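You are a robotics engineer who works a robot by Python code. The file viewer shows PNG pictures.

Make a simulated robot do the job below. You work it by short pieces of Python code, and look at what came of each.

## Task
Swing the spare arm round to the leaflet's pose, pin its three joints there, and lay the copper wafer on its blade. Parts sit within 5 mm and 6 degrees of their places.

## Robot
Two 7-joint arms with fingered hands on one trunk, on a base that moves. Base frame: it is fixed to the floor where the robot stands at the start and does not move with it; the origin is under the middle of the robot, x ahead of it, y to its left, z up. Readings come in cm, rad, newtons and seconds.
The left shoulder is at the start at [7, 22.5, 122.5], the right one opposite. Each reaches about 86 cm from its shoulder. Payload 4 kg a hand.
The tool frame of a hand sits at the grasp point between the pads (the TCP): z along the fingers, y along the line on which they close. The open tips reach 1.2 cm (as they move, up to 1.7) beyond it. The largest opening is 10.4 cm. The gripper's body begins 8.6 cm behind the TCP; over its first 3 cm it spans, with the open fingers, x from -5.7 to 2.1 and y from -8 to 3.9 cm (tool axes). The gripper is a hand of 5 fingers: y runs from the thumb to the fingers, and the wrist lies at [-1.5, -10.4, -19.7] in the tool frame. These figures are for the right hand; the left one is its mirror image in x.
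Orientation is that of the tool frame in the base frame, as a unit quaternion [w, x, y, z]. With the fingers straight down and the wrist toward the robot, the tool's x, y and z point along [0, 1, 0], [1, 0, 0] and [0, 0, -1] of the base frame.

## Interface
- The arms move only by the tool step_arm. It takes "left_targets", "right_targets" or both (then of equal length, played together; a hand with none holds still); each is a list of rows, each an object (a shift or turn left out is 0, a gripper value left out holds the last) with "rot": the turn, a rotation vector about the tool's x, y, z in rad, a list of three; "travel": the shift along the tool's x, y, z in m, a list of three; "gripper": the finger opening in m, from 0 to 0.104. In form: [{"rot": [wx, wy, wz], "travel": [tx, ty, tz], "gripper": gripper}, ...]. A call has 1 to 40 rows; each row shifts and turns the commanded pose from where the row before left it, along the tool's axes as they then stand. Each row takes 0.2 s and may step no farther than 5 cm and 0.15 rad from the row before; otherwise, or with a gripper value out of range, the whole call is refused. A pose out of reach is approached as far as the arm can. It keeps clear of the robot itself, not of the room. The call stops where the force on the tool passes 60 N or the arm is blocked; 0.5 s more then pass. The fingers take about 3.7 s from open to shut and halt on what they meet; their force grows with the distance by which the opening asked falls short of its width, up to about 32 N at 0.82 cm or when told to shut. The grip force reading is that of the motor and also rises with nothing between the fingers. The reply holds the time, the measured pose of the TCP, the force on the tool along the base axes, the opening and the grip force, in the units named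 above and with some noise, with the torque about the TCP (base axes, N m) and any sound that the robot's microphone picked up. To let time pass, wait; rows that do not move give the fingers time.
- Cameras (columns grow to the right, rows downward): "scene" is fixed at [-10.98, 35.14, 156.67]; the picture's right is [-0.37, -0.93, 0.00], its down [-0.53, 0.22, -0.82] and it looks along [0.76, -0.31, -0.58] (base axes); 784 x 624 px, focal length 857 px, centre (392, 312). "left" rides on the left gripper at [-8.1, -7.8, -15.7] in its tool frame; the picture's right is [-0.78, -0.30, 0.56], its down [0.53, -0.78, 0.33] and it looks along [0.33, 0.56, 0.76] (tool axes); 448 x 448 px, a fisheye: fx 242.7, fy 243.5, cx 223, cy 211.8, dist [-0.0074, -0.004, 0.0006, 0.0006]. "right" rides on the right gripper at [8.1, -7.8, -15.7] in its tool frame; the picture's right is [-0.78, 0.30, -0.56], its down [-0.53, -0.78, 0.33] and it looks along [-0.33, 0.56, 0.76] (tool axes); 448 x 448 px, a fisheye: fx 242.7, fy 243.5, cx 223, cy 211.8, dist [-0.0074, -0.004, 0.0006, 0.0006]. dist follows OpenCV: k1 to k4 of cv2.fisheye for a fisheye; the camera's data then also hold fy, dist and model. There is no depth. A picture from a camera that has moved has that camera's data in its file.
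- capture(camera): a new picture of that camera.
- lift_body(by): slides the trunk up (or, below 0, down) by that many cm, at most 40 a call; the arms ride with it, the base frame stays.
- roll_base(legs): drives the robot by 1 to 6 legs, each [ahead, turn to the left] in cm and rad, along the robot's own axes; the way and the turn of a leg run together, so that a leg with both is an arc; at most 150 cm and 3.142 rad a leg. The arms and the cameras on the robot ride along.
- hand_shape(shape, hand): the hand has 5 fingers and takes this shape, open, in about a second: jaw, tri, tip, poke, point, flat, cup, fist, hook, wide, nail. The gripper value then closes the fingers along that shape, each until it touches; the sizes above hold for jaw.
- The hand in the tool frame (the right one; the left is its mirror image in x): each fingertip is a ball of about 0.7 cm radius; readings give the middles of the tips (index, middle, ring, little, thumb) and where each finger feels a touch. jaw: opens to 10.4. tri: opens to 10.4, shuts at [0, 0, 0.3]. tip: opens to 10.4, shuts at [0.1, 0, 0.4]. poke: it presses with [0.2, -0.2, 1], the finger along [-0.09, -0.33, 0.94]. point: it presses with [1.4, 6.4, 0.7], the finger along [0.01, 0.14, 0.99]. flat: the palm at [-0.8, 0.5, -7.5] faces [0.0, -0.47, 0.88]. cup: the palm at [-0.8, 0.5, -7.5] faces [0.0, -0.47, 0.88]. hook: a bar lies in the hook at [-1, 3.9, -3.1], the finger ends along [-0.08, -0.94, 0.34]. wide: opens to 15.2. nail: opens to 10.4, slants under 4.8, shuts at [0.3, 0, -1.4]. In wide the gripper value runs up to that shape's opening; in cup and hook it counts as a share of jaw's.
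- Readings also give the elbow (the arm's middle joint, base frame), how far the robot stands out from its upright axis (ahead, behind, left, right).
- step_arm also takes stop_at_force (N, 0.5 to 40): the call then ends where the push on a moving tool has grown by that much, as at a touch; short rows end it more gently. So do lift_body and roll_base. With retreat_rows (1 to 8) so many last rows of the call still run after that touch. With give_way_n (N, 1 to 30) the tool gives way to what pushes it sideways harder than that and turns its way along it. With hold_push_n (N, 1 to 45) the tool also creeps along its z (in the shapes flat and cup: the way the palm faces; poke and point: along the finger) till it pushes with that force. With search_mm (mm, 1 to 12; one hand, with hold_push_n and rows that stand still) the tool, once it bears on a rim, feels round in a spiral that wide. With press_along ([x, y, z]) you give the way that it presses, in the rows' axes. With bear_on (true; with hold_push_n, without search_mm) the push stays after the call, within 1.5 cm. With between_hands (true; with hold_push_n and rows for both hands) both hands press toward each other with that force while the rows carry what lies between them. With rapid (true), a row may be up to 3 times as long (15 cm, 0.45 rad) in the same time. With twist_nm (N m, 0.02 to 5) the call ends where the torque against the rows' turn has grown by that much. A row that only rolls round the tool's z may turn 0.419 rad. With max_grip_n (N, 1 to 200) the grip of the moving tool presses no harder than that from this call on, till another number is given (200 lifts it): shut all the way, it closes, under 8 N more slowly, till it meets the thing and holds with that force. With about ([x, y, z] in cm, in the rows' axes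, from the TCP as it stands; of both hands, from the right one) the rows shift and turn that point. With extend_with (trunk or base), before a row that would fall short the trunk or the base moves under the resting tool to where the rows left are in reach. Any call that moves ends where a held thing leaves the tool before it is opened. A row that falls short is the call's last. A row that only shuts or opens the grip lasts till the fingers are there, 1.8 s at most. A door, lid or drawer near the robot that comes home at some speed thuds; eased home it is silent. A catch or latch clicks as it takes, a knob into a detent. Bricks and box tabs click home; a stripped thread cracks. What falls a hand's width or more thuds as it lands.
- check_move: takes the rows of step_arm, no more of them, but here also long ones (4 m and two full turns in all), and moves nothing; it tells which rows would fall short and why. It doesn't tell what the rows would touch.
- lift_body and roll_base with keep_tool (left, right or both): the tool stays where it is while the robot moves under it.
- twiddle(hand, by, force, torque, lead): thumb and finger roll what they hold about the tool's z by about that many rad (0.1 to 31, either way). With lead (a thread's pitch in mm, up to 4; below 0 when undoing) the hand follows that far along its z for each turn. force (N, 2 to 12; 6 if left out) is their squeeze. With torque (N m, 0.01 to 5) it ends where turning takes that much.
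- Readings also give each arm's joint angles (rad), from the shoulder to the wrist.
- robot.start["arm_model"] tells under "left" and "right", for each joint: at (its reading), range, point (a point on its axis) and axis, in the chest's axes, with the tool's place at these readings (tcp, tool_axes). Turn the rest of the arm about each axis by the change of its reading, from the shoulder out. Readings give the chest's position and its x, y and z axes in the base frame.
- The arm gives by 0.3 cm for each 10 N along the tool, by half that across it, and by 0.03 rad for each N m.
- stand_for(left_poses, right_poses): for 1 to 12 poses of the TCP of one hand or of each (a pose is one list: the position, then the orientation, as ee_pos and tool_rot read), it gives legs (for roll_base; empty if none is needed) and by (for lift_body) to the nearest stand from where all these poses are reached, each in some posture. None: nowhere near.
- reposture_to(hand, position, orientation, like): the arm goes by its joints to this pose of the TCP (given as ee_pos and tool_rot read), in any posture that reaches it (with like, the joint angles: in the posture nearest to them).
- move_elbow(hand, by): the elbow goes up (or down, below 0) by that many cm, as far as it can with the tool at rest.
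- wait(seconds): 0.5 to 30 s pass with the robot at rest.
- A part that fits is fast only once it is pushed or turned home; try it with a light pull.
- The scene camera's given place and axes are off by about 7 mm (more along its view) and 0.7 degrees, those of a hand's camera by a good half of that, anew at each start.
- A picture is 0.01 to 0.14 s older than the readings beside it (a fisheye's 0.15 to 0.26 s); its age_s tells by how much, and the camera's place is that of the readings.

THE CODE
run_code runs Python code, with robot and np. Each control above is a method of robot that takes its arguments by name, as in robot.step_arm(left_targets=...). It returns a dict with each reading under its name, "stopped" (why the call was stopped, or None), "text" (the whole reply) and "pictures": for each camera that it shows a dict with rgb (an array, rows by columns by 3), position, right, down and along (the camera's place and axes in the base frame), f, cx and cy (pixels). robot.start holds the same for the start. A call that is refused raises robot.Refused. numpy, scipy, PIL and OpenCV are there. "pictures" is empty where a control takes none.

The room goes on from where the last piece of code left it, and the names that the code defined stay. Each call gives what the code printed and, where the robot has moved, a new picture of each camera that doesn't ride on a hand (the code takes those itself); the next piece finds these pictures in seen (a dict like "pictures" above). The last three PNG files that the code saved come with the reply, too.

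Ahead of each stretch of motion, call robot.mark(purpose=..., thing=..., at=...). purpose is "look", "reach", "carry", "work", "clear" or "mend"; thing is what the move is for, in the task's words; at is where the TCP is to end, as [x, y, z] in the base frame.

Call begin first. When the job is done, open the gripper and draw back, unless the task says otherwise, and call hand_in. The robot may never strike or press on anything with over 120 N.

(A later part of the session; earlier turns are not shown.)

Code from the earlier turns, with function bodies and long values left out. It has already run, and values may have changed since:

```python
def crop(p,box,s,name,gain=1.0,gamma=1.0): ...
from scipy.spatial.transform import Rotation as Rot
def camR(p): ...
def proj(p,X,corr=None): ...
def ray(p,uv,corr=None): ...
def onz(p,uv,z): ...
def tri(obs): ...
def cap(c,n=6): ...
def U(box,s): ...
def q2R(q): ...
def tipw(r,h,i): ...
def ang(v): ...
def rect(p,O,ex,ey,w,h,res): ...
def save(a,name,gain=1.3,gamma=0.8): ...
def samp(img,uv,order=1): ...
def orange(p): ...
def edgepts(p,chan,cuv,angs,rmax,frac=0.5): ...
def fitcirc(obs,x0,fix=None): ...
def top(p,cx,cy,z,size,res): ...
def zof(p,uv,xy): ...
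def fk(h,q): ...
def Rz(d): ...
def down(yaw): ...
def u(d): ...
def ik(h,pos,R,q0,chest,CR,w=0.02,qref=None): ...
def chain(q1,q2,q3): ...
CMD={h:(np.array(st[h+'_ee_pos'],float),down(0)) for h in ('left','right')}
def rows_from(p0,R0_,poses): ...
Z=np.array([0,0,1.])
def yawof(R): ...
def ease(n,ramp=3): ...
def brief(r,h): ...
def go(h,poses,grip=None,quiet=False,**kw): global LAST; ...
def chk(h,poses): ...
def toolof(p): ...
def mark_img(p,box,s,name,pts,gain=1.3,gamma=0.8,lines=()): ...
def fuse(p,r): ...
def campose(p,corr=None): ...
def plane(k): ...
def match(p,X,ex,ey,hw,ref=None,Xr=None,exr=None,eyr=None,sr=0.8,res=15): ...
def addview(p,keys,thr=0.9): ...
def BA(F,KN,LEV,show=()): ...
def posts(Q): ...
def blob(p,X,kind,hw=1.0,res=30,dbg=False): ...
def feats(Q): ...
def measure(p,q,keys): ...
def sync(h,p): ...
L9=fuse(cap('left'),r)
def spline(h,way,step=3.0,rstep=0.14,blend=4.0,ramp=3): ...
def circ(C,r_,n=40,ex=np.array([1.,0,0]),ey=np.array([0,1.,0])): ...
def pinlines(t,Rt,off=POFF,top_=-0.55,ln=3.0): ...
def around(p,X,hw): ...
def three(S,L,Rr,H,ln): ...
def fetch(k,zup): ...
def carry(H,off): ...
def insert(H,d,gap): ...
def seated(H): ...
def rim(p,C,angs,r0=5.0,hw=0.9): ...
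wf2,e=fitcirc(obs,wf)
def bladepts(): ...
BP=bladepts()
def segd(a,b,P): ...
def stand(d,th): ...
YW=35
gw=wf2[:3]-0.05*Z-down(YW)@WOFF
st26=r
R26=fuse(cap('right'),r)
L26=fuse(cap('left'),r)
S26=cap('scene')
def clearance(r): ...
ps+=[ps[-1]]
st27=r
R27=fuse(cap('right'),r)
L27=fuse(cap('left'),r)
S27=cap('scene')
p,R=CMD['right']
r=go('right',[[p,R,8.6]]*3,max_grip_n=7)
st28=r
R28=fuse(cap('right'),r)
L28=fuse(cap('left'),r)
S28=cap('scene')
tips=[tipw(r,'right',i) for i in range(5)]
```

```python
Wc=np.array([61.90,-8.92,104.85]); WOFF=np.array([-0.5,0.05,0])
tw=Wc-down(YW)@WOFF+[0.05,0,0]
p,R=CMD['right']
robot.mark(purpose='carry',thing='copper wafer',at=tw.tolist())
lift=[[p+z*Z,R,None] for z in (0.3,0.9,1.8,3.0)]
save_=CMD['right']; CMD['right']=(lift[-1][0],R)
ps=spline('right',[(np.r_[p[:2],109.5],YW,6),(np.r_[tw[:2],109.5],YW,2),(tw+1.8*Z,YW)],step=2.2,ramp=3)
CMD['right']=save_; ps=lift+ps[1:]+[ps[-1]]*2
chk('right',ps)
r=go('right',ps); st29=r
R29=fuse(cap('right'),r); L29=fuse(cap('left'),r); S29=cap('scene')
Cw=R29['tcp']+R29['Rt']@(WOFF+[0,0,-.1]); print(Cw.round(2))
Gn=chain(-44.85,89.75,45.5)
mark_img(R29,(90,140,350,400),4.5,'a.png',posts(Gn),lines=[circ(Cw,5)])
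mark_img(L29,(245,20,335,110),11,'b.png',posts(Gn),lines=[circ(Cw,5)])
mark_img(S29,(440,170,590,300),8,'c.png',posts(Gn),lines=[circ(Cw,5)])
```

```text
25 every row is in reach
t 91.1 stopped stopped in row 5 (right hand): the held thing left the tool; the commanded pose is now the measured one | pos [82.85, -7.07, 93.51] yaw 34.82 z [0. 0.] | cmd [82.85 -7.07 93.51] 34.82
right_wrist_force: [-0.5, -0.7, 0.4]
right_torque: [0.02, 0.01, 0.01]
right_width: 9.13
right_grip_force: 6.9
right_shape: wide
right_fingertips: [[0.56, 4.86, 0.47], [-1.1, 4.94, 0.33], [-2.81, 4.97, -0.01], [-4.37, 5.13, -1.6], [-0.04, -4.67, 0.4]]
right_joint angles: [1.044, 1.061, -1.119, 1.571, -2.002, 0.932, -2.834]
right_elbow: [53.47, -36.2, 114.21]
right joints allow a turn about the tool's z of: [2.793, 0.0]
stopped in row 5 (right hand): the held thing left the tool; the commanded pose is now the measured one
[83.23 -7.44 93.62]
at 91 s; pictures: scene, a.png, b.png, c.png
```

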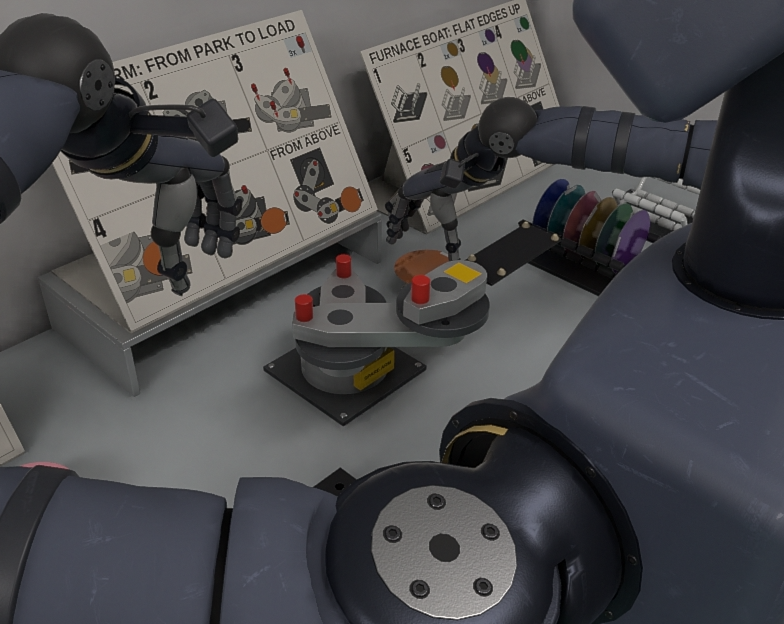

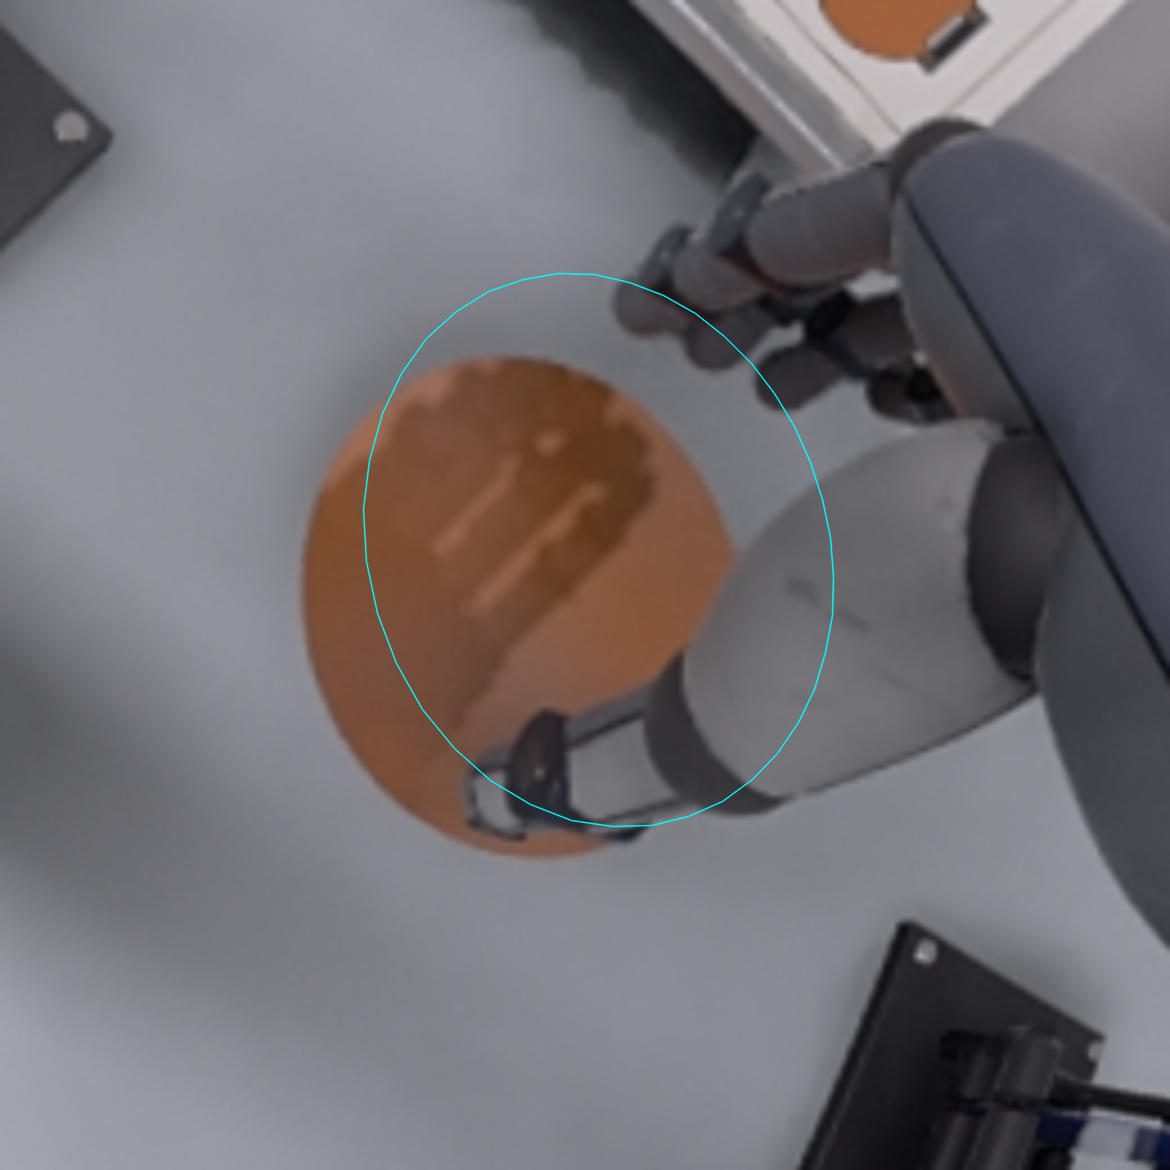

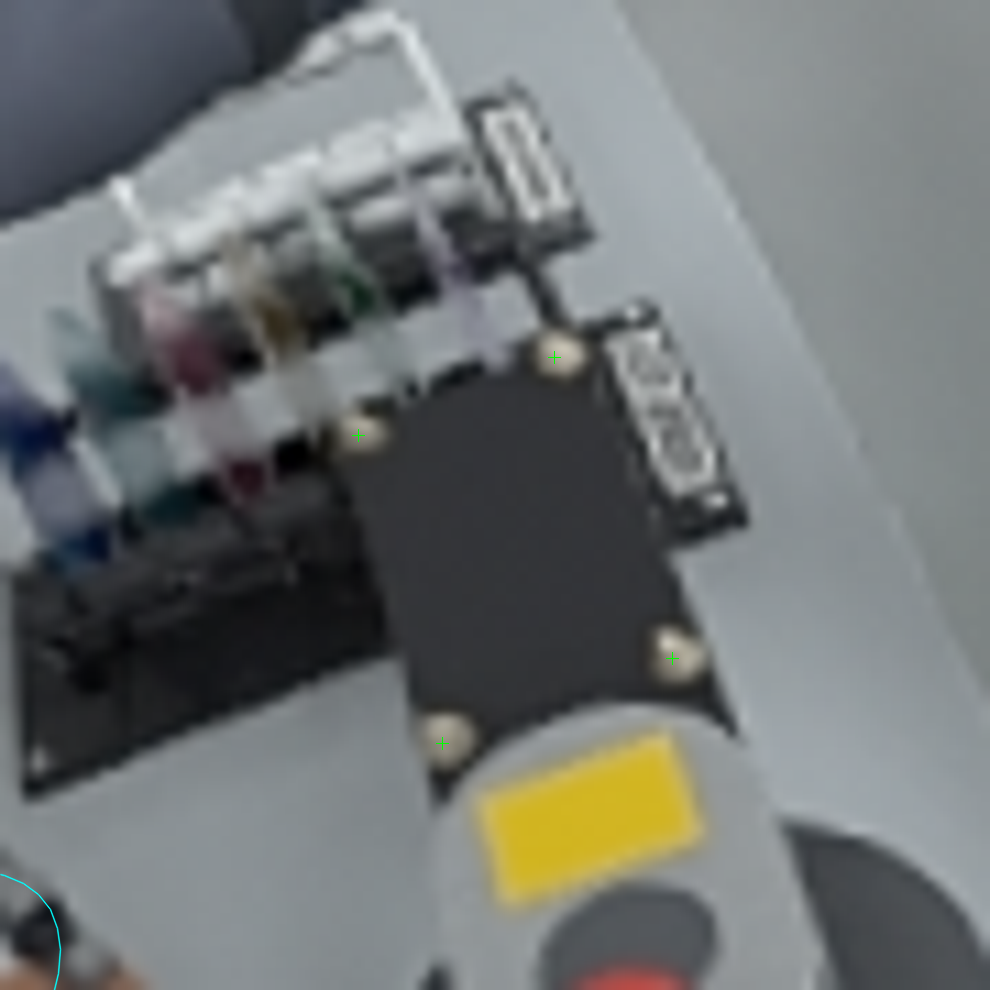

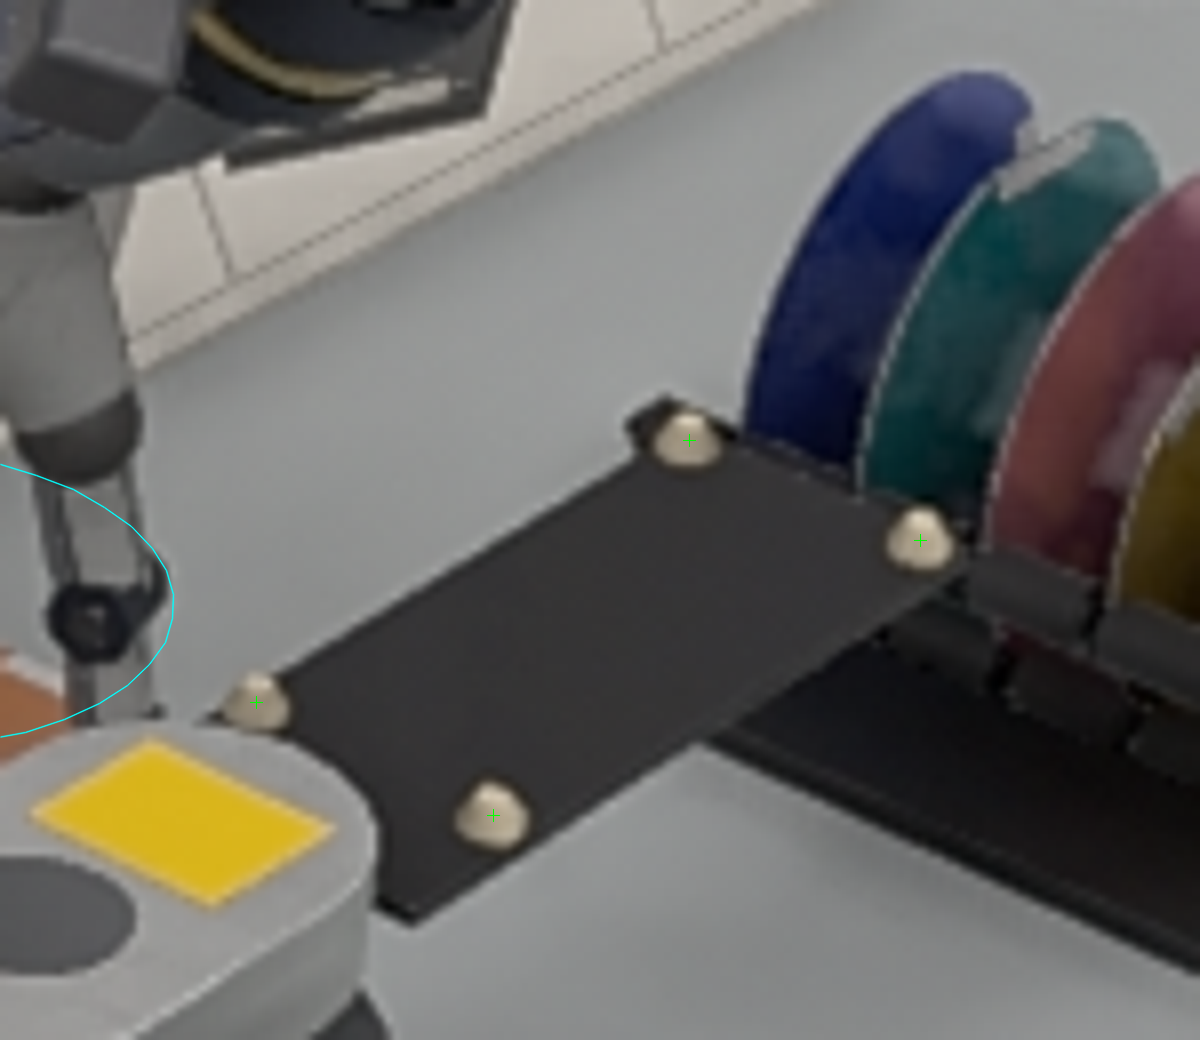

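```python
robot.mark(purpose='mend',thing='copper wafer',at=r['right_ee_pos'])
r=robot.wait(seconds=0.5); brief(r,'right'); st30=r
R30=fuse(cap('right',10),r); L30=fuse(cap('left',10),r); S30=cap('scene',10)
tips=[tipw(r,'right',i) for i in range(5)]
mark_img(R30,(130,160,330,370),5,'a.png',tips,1.5,.7,lines=[circ(wf2[:3],5)])
mark_img(L30,(200,70,290,160),12,'b.png',tips,1.3,.7,lines=[circ(wf2[:3],5)])
mark_img(S30,(370,185,480,295),11,'c.png',tips,1.5,.6,lines=[circ(wf2[:3],5)])
```

```text
t 91.7 stopped None | pos [82.86, -7.06, 93.51] yaw 34.82 z [-0.003 -0.001] | cmd [82.85 -7.07 93.51] 34.82
right_wrist_force: [0.6, 0.0, 0.4]
right_mean force: [-0.17, -0.27, 0.06]
right_torque: [0.0, 0.02, 0.03]
right_width: 8.79
right_grip_force: 6.6
right_shape: wide
right_fingertips: [[0.6, 4.99, 0.44], [-1.06, 4.91, 0.4], [-2.81, 4.97, -0.01], [-4.37, 5.13, -1.6], [-0.01, -4.97, 0.39]]
right_joint angles: [1.044, 1.061, -1.119, 1.571, -2.0, 0.932, -2.836]
right_elbow: [53.47, -36.2, 114.21]
at 92 s; pictures: scene, a.png, b.png, c.png
```

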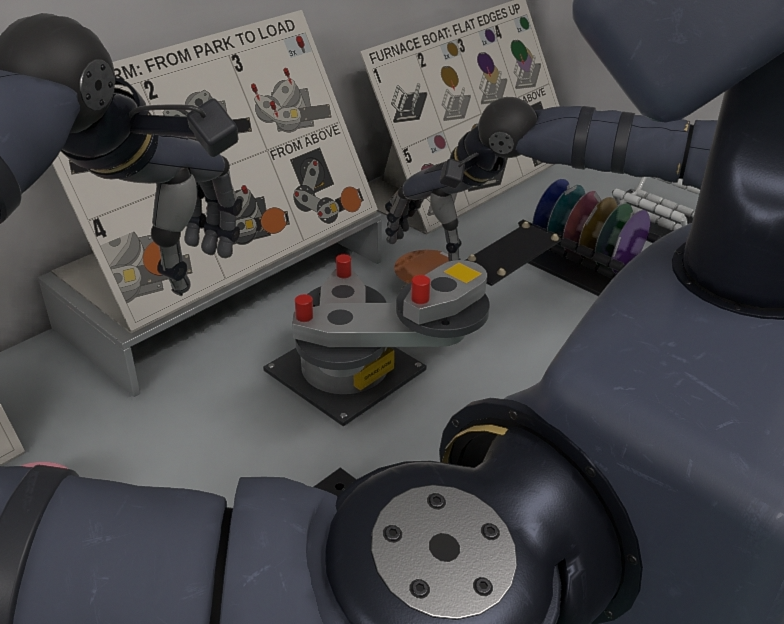

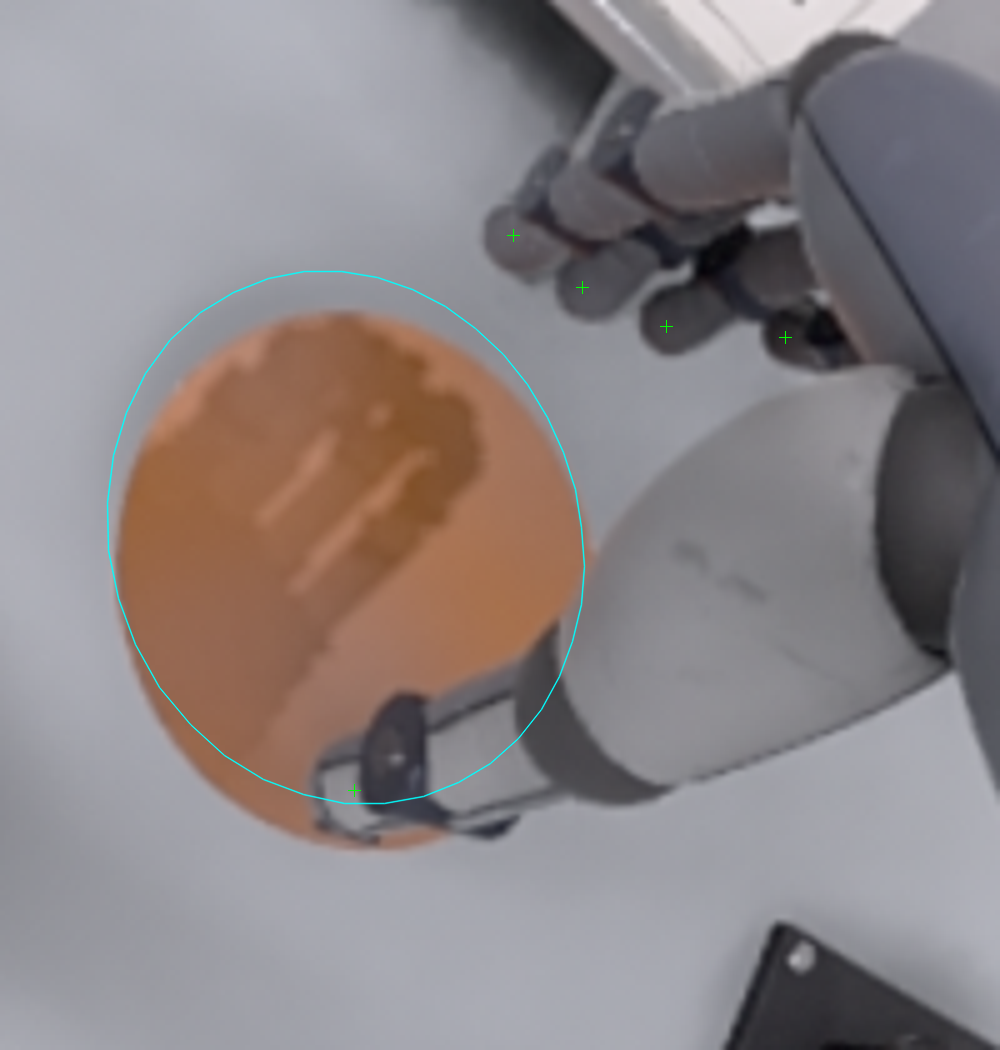

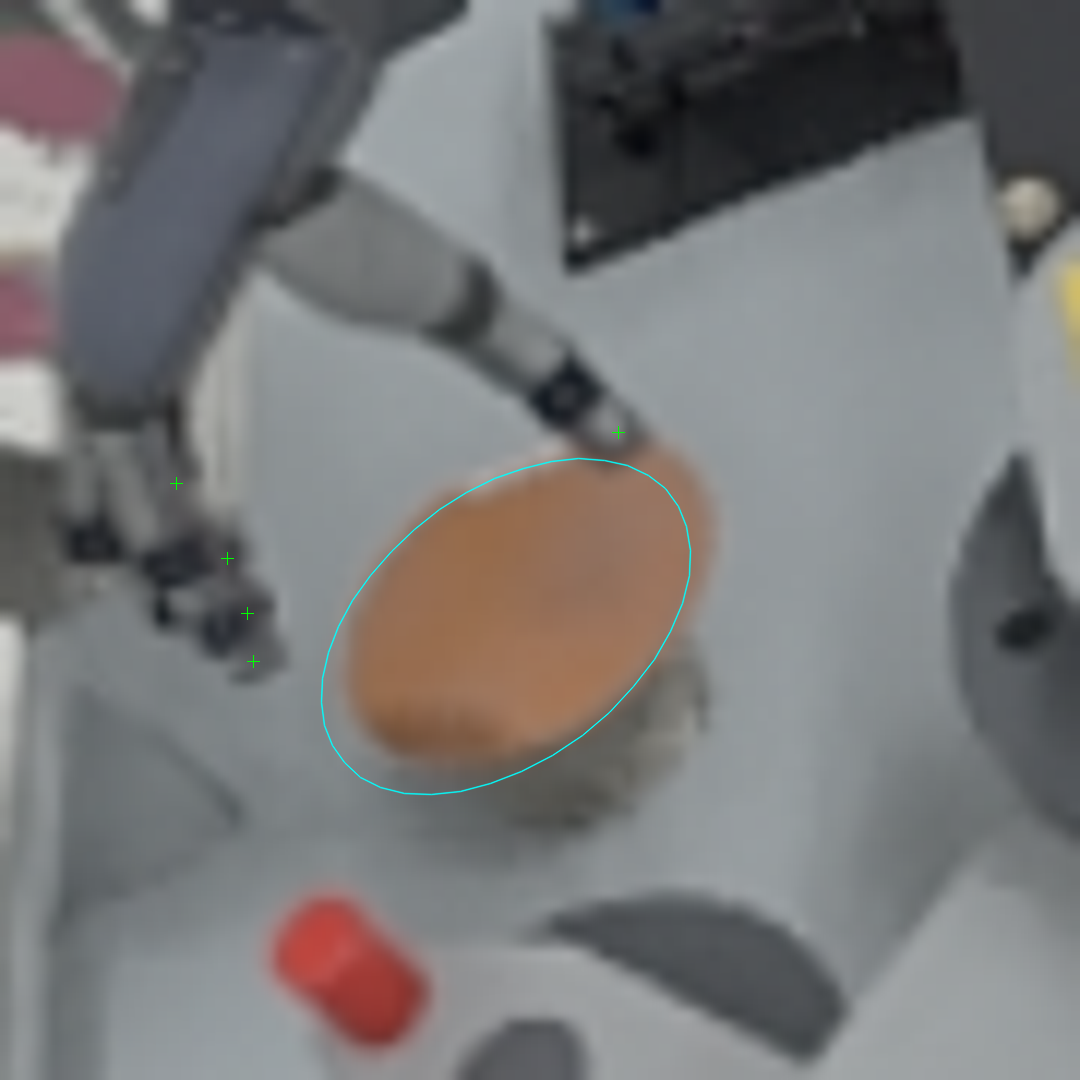

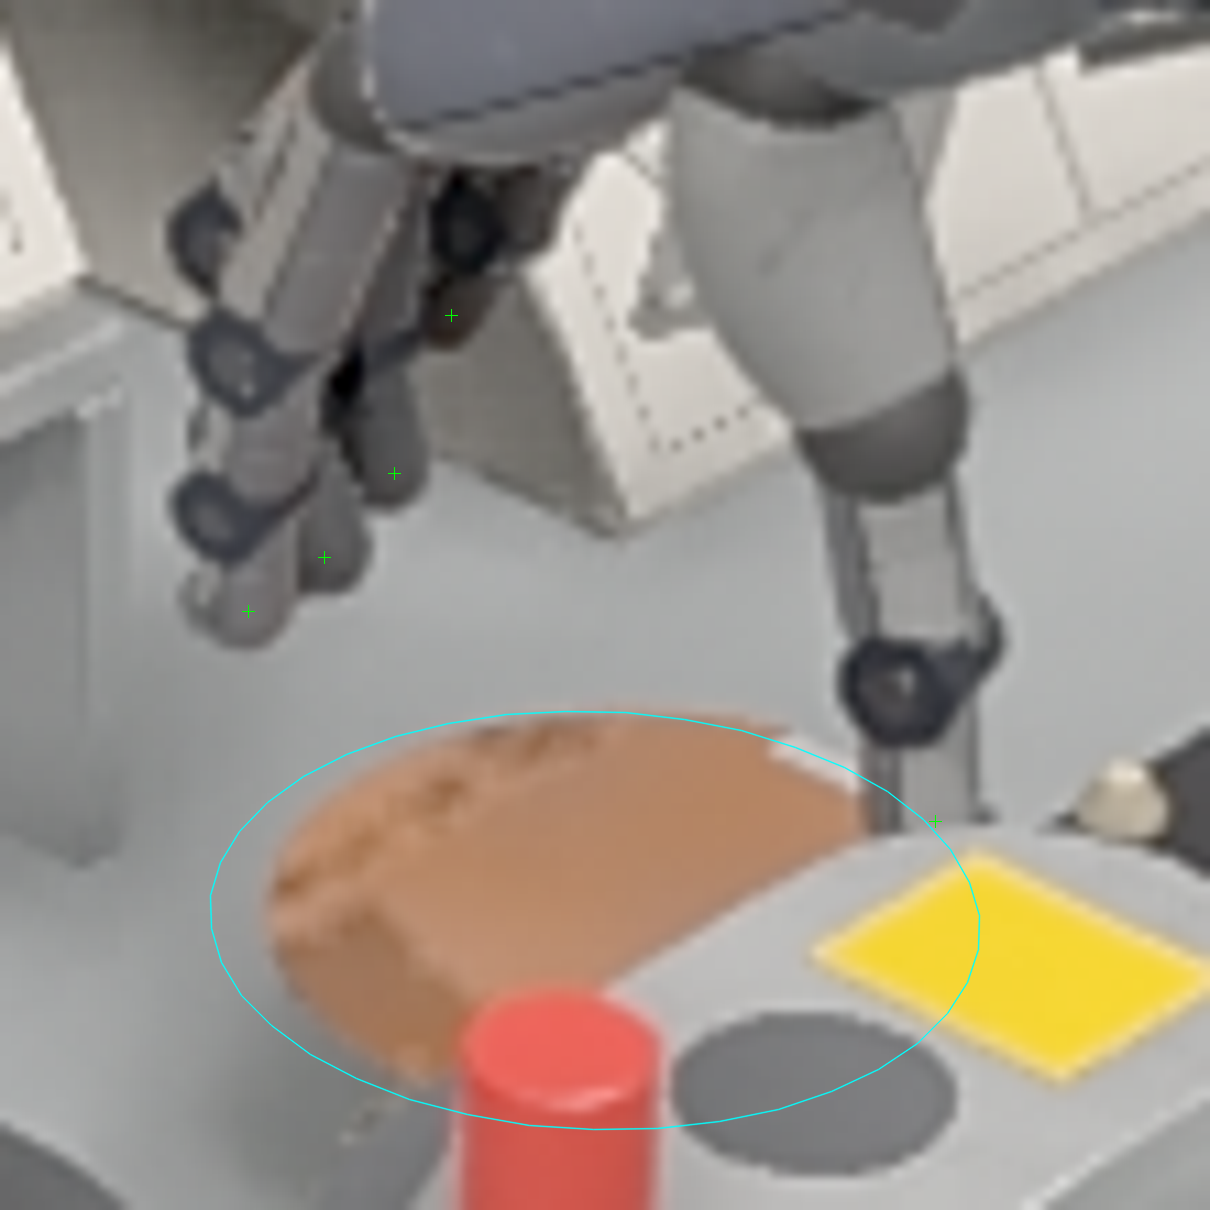

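```python
rr_=U((130,160),5); l27=U((200,80),12); l30=U((200,70),12); s27=U((360,200),10); s30=U((370,185),11); s26=U((330,80),5); r26=U((50,50),3.5)
def intool(P_,X): return P_['Rt'].T@(X-P_['tcp'])
for n,P_,s_,ob,i in (
 ('thumb IP 11.6',R27,st27,[(R27,rr_(378,893)),(L27,l27(712,340))],4),
 ('thumb IP 11.6',R26,st26,[(R26,r26(545,1008)),(S26,s26(648,802))],4),
 ('thumb IP grip',R28,st28,[(R28,rr_(385,780)),(L28,l27(662,385))],4),
 ('thumb IP 8.8',R30,st30,[(R30,rr_(393,757)),(L30,l30(560,400)),(S30,s30(897,692))],4),
 ('index DIP 11.6',R27,st27,[(R27,rr_(574,115)),(S27,s27(222,518))],0),
 ('index DIP grip',R28,st28,[(R28,rr_(545,160)),(S28,s27(270,555))],0),
 ('index DIP 8.8',R30,st30,[(R30,rr_(535,180)),(S30,s30(212,520))],0),
 ('index PIP 11.6',R27,st27,[(R27,rr_(645,82)),(S27,s27(266,402))],0),
 ('index PIP grip',R28,st28,[(R28,rr_(618,128)),(S28,s27(306,432))],0),
 ('index PIP 8.8',R30,st30,[(R30,rr_(617,125)),(S30,s30(236,368))],0)):
    X=intool(P_,tri(ob)[0]); t=np.array(s_['right_fingertips'][i]); d=t-X
    print(n,X.round(2),t,'outward slant',np.degrees(np.arctan2(d[1]*np.sign(t[1]),d[2])).round(1))
c0=np.array([82.75,-8.0,89.74])
obs=[(R30,rim(R30,c0,range(-30,185,8))),(L30,rim(L30,c0,range(-30,230,10))),(S30,rim(S30,c0,range(-35,130,10)))]
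wf3,e=fitcirc(obs,np.r_[c0,5]); print(wf3.round(2),e)
for o in obs: print(o[0]['name'],fitcirc([o],wf3,{2:89.74})[0].round(2))
save(np.hstack([top(p,wf3[0],wf3[1],89.74,14,40) for p in (R30,L30,S30)]),'b.png',1.5,.7)
save(np.hstack([rect(p,P_['tcp']+9*u(35)+9*Z+0.5*u(125),-u(35),-Z,18,13,30) for p,P_ in ((L27,R27),(L28,R28),(L30,R30))]),'a.png',1.4,.6)
crop(L9,(115,385,185,448),12,'c.png',1.3,.7)
```

```text
thumb IP 11.6 [ 0.41 -6.52 -1.93] [ 0.04 -6.52 -0.12] outward slant -0.1
thumb IP 11.6 [ 0.89 -6.46 -2.61] [ 0.04 -6.52 -0.12] outward slant 1.5
thumb IP grip [ 0.66 -4.98 -1.59] [-0.05 -5.53  0.31] outward slant 16.1
thumb IP 8.8 [ 0.7  -4.69 -1.72] [-0.01 -4.97  0.39] outward slant 7.6
index DIP 11.6 [ 1.27  6.14 -1.59] [ 0.63  6.51 -0.03] outward slant 13.4
index DIP grip [ 1.24  5.46 -1.08] [0.63 5.45 0.39] outward slant -0.5
index DIP 8.8 [ 1.31  4.99 -1.17] [0.6  4.99 0.44] outward slant 0.1
index PIP 11.6 [ 1.53  5.21 -3.99] [ 0.63  6.51 -0.03] outward slant 18.1
index PIP grip [ 1.39  4.75 -3.45] [0.63 5.45 0.39] outward slant 10.3
index PIP 8.8 [ 1.56  4.52 -3.71] [0.6  4.99 0.44] outward slant 6.4
[82.87 -8.01 89.69  5.01] 0.05117166670434863
right [82.86 -8.01 89.74  5.01]
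left [82.76 -8.02 89.74  4.98]
scene [82.88 -7.86 89.74  4.95]
at 92 s; pictures: b.png, a.png, c.png
```

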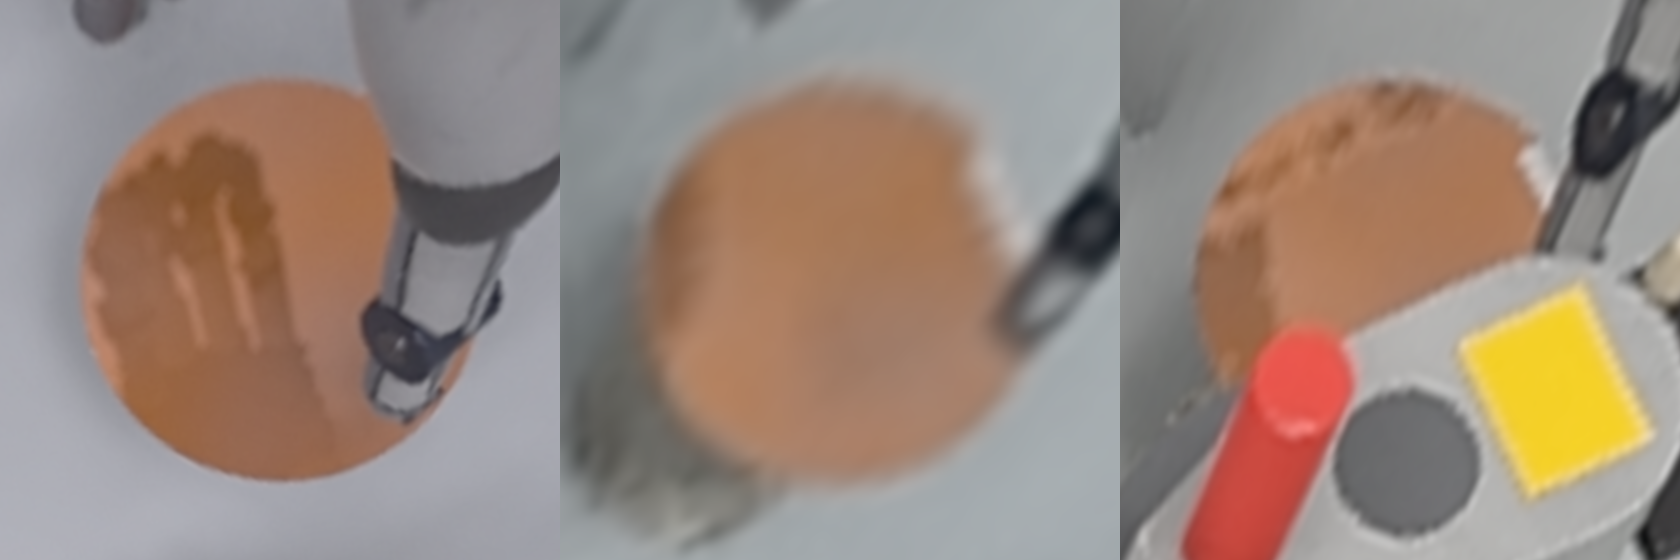

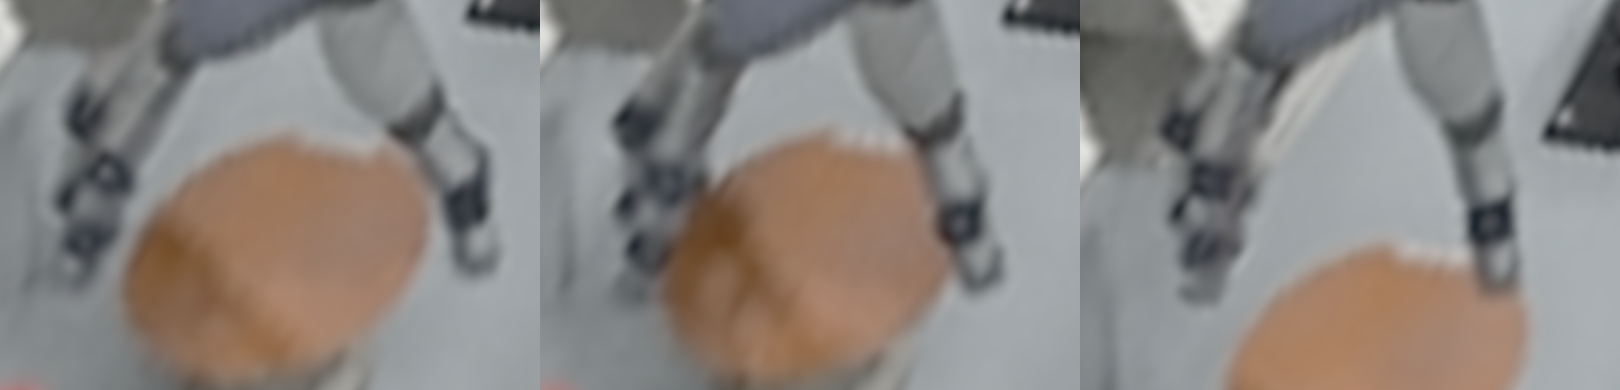

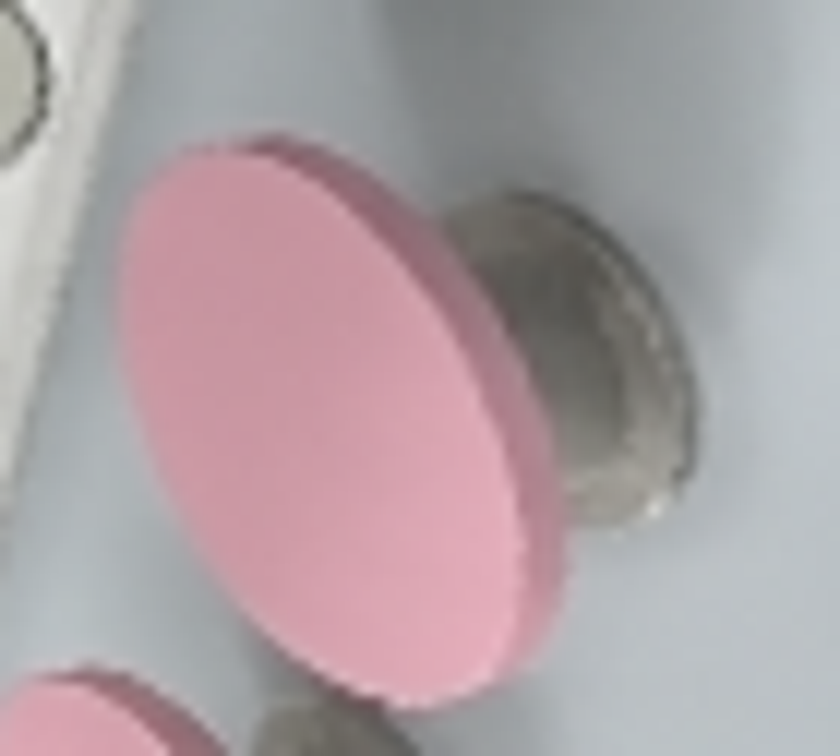

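```python
cb=intool(R26,tri([(S26,s26(597,420)),(L26,U((170,0),7)(400,440))])[0]); print('camera body',cb.round(1))
wc=np.array([82.84,-7.97,89.68]); YW=36; TILT=7
RW=down(YW)@Rot.from_euler('x',-TILT,degrees=True).as_matrix(); WOFF=np.array([-0.6,0.25,-0.9])
gw=wc-RW@WOFF; print(gw.round(2))
camb=gw+RW@cb; wr=gw+RW@np.array([-1.5,-10.4,-19.7]); print('cam',camb.round(1),segd(camb,wr,BP).round(1),'forearm',segd(np.array([52,-37,111.]),wr,BP).round(1))
def line(h,p1,R1,ts):
    p0,R0_=CMD[h]; rv=Rot.from_matrix(R0_.T@R1).as_rotvec()
    return [[p0+(p1-p0)*t,R0_@Rot.from_rotvec(rv*t).as_matrix(),None] for t in ts]
CMD['right']=(np.array([82.85,-7.06,93.53]),down(34.85))
ps=line('right',gw+3.6*Z,RW,ease(7,2)); chk('right',ps+[[gw,RW,None]])
robot.mark(purpose='mend',thing='copper wafer',at=gw.tolist())
r=go('right',ps,grip=12.0); clearance(r)
if r['right_width']>11.6 and segd(camb,wr,BP)>3.5:
    ps=line('right',gw,RW,ease(6,2)); r=go('right',ps+[ps[-1]]*2,stop_at_force=3); clearance(r)
st31=r; R31=fuse(cap('right'),r); L31=fuse(cap('left'),r); S31=cap('scene')
print('wafer in tool',intool(R31,wc).round(2))
def wshow(r,R_,L_,S_,C,Rw=np.eye(3)):
    tips=[tipw(r,'right',i) for i in range(5)]; ln=[circ(C,5,ex=Rw[:,0],ey=Rw[:,1])]
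    mark_img(R_,(130,160,330,370),5,'a.png',tips,1.5,.7,lines=ln)
    mark_img(L_,around(L_,C+4*Z,60),9,'b.png',tips,1.3,.7,lines=ln)
    mark_img(S_,around(S_,C+4*Z,70),8,'c.png',tips,1.5,.6,lines=ln)
wshow(r,R31,L31,S31,wc)
```

```text
camera body [  9.1  -8.8 -17.7]
[82.38 -7.57 88.76]
cam [ 68.2  -6.6 105.3] 4.3 forearm 7.4
8 every row is in reach
t 93.5 stopped None | pos [82.38, -7.6, 92.26] yaw 35.64 z [0.098 0.069] | cmd [82.38 -7.57 92.36] 36.0
right_wrist_force: [0.6, -0.2, 0.1]
right_torque: [0.0, -0.01, 0.02]
right_width: 12.02
right_grip_force: 0.0
right_shape: wide
right_fingertips: [[0.57, 6.65, -0.23], [-1.1, 6.68, -0.07], [-2.74, 6.76, -0.5], [-4.29, 6.32, -2.38], [0.01, -6.82, -0.27]]
right_joint angles: [0.948, 1.133, -1.11, 1.651, -2.082, 0.744, -2.779]
right_elbow: [51.28, -38.51, 114.21]
right joints allow a turn about the tool's z of: [4.014, 0.0]
elbow [ 51.6 -38.4 114. ] wrist [ 73.  -16.1 110.6] forearm axis to blade 9.1 5cm lower 7.1
t 95.7 stopped None | pos [82.47, -7.51, 88.88] yaw 35.64 z [0.098 0.069] | cmd [82.38 -7.57 88.76] 36.0
right_wrist_force: [0.0, -0.8, -1.0]
right_mean force: [0.13, 0.37, 0.12]
right_torque: [-0.03, -0.04, 0.01]
right_width: 12.02
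right_grip_force: 0.0
right_shape: wide
right_fingertips: [[0.57, 6.65, -0.23], [-1.1, 6.68, -0.07], [-2.74, 6.76, -0.5], [-4.38, 6.49, -2.45], [0.01, -6.82, -0.27]]
right_joint angles: [0.895, 1.103, -1.129, 1.599, -2.124, 0.672, -2.773]
right_elbow: [51.46, -37.86, 112.65]
right joints allow a turn about the tool's z of: [3.316, 0.0]
elbow [ 51.6 -37.9 112.7] wrist [ 73.1 -16.2 107.1] forearm axis to blade 7.5 5cm lower 7.4
wafer in tool [-0.56  0.15 -0.9 ]
at 96 s; pictures: scene, a.png, b.png, c.png
```

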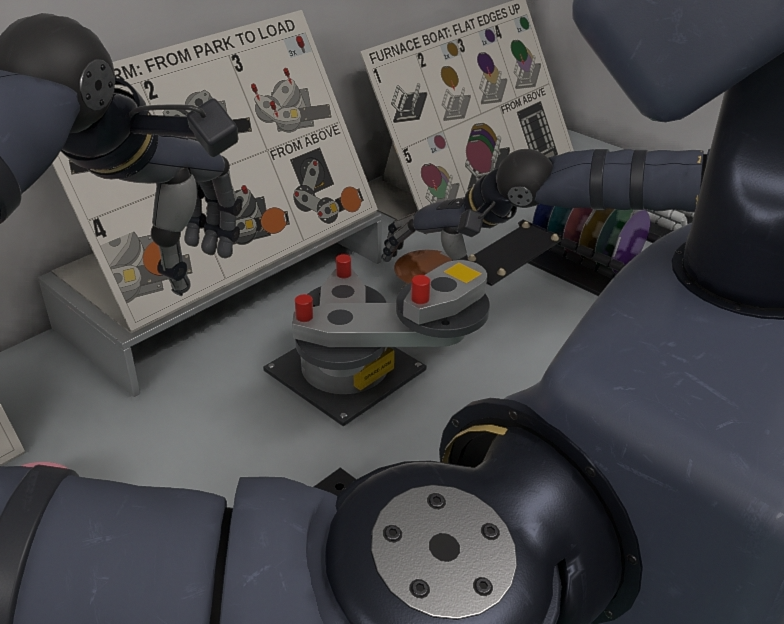

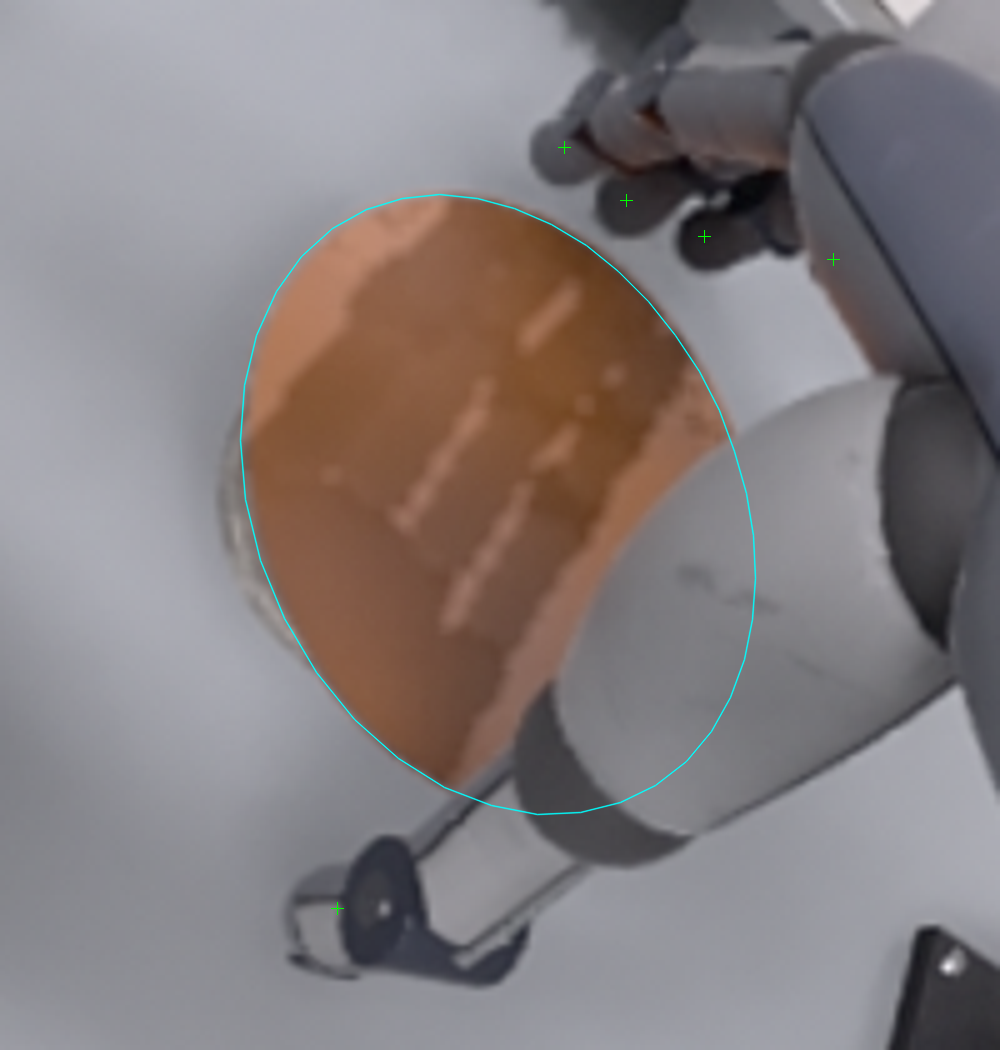

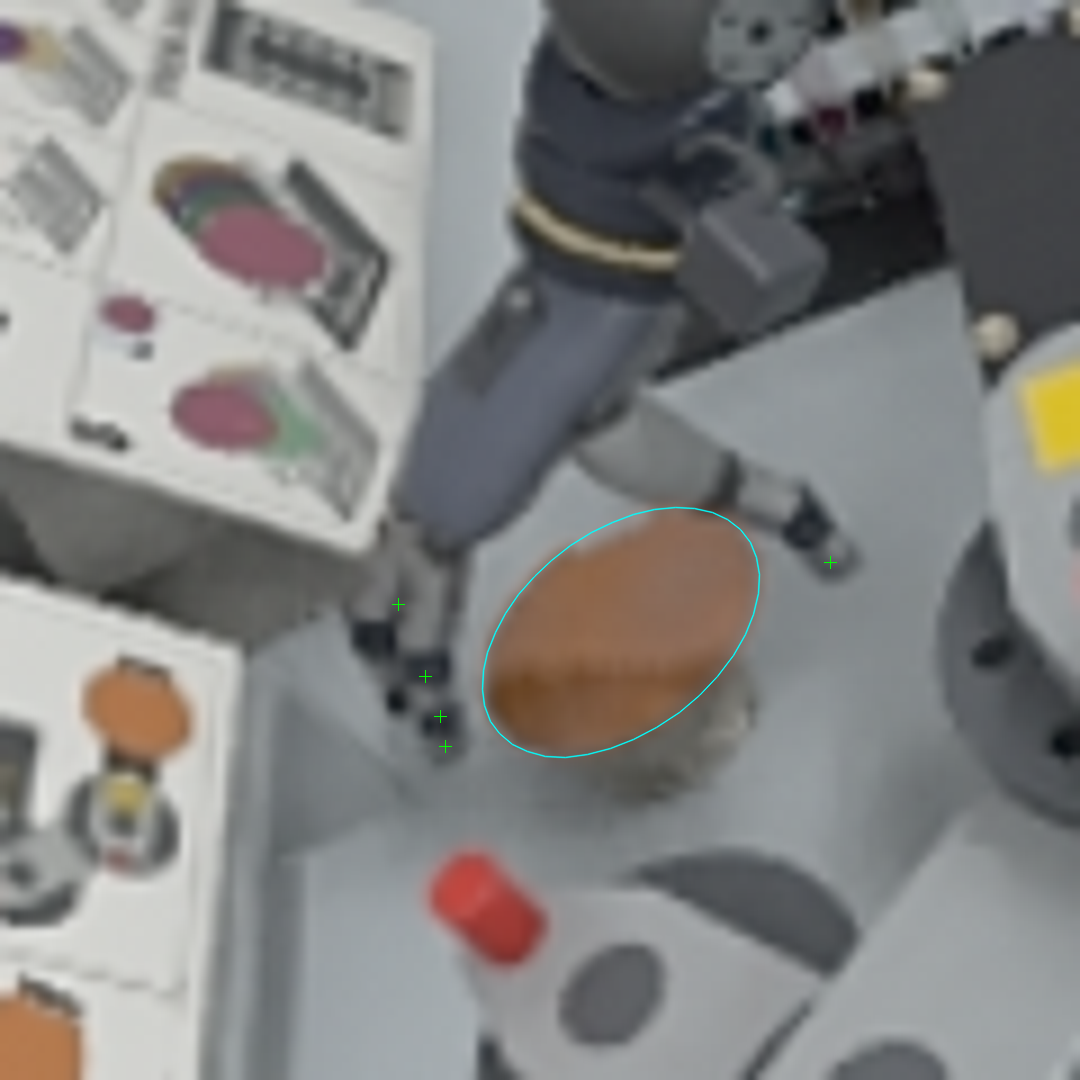

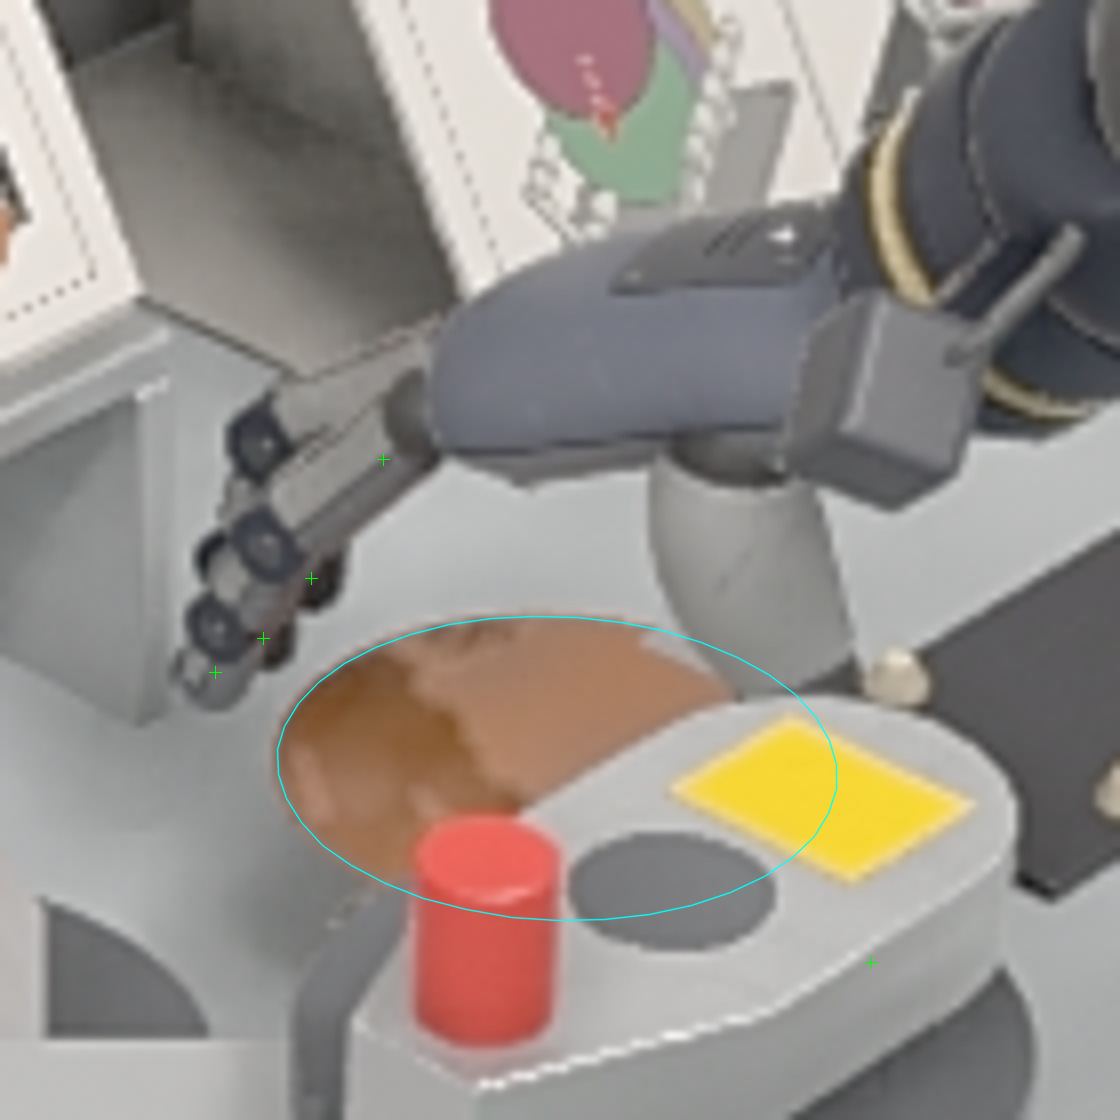

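```python
p,R=CMD['right']
r=go('right',[[p,R,8.4]]*4,max_grip_n=10); st32=r
R32=fuse(cap('right'),r); L32=fuse(cap('left'),r); S32=cap('scene')
wshow(r,R32,L32,S32,wc)
```

```text
t 97.4 stopped None | pos [82.37, -7.58, 88.91] yaw 35.64 z [0.098 0.069] | cmd [82.38 -7.57 88.76] 36.0
right_wrist_force: [0.5, 1.4, 2.6]
right_mean force: [0.11, 0.23, 1.3]
right_torque: [0.04, 0.03, -0.04]
right_width: 9.69
right_grip_force: 10.0
right_shape: wide
right_fingertips: [[0.63, 5.67, 0.29], [-1.1, 5.61, 0.41], [-2.78, 5.32, -0.01], [-4.2, 4.68, -1.45], [0.12, -5.58, 0.34]]
right_touch: [[0.49, 4.98, 0.05], [-1.13, 5.15, 0.16], [-2.58, 4.76, 0.02], -, [0.09, -4.56, -1.19]]
right_joint angles: [0.897, 1.103, -1.127, 1.6, -2.121, 0.674, -2.773]
right_elbow: [51.46, -37.86, 112.65]
right joints allow a turn about the tool's z of: [3.316, 0.0]
at 97 s; pictures: scene, a.png, b.png, c.png
```

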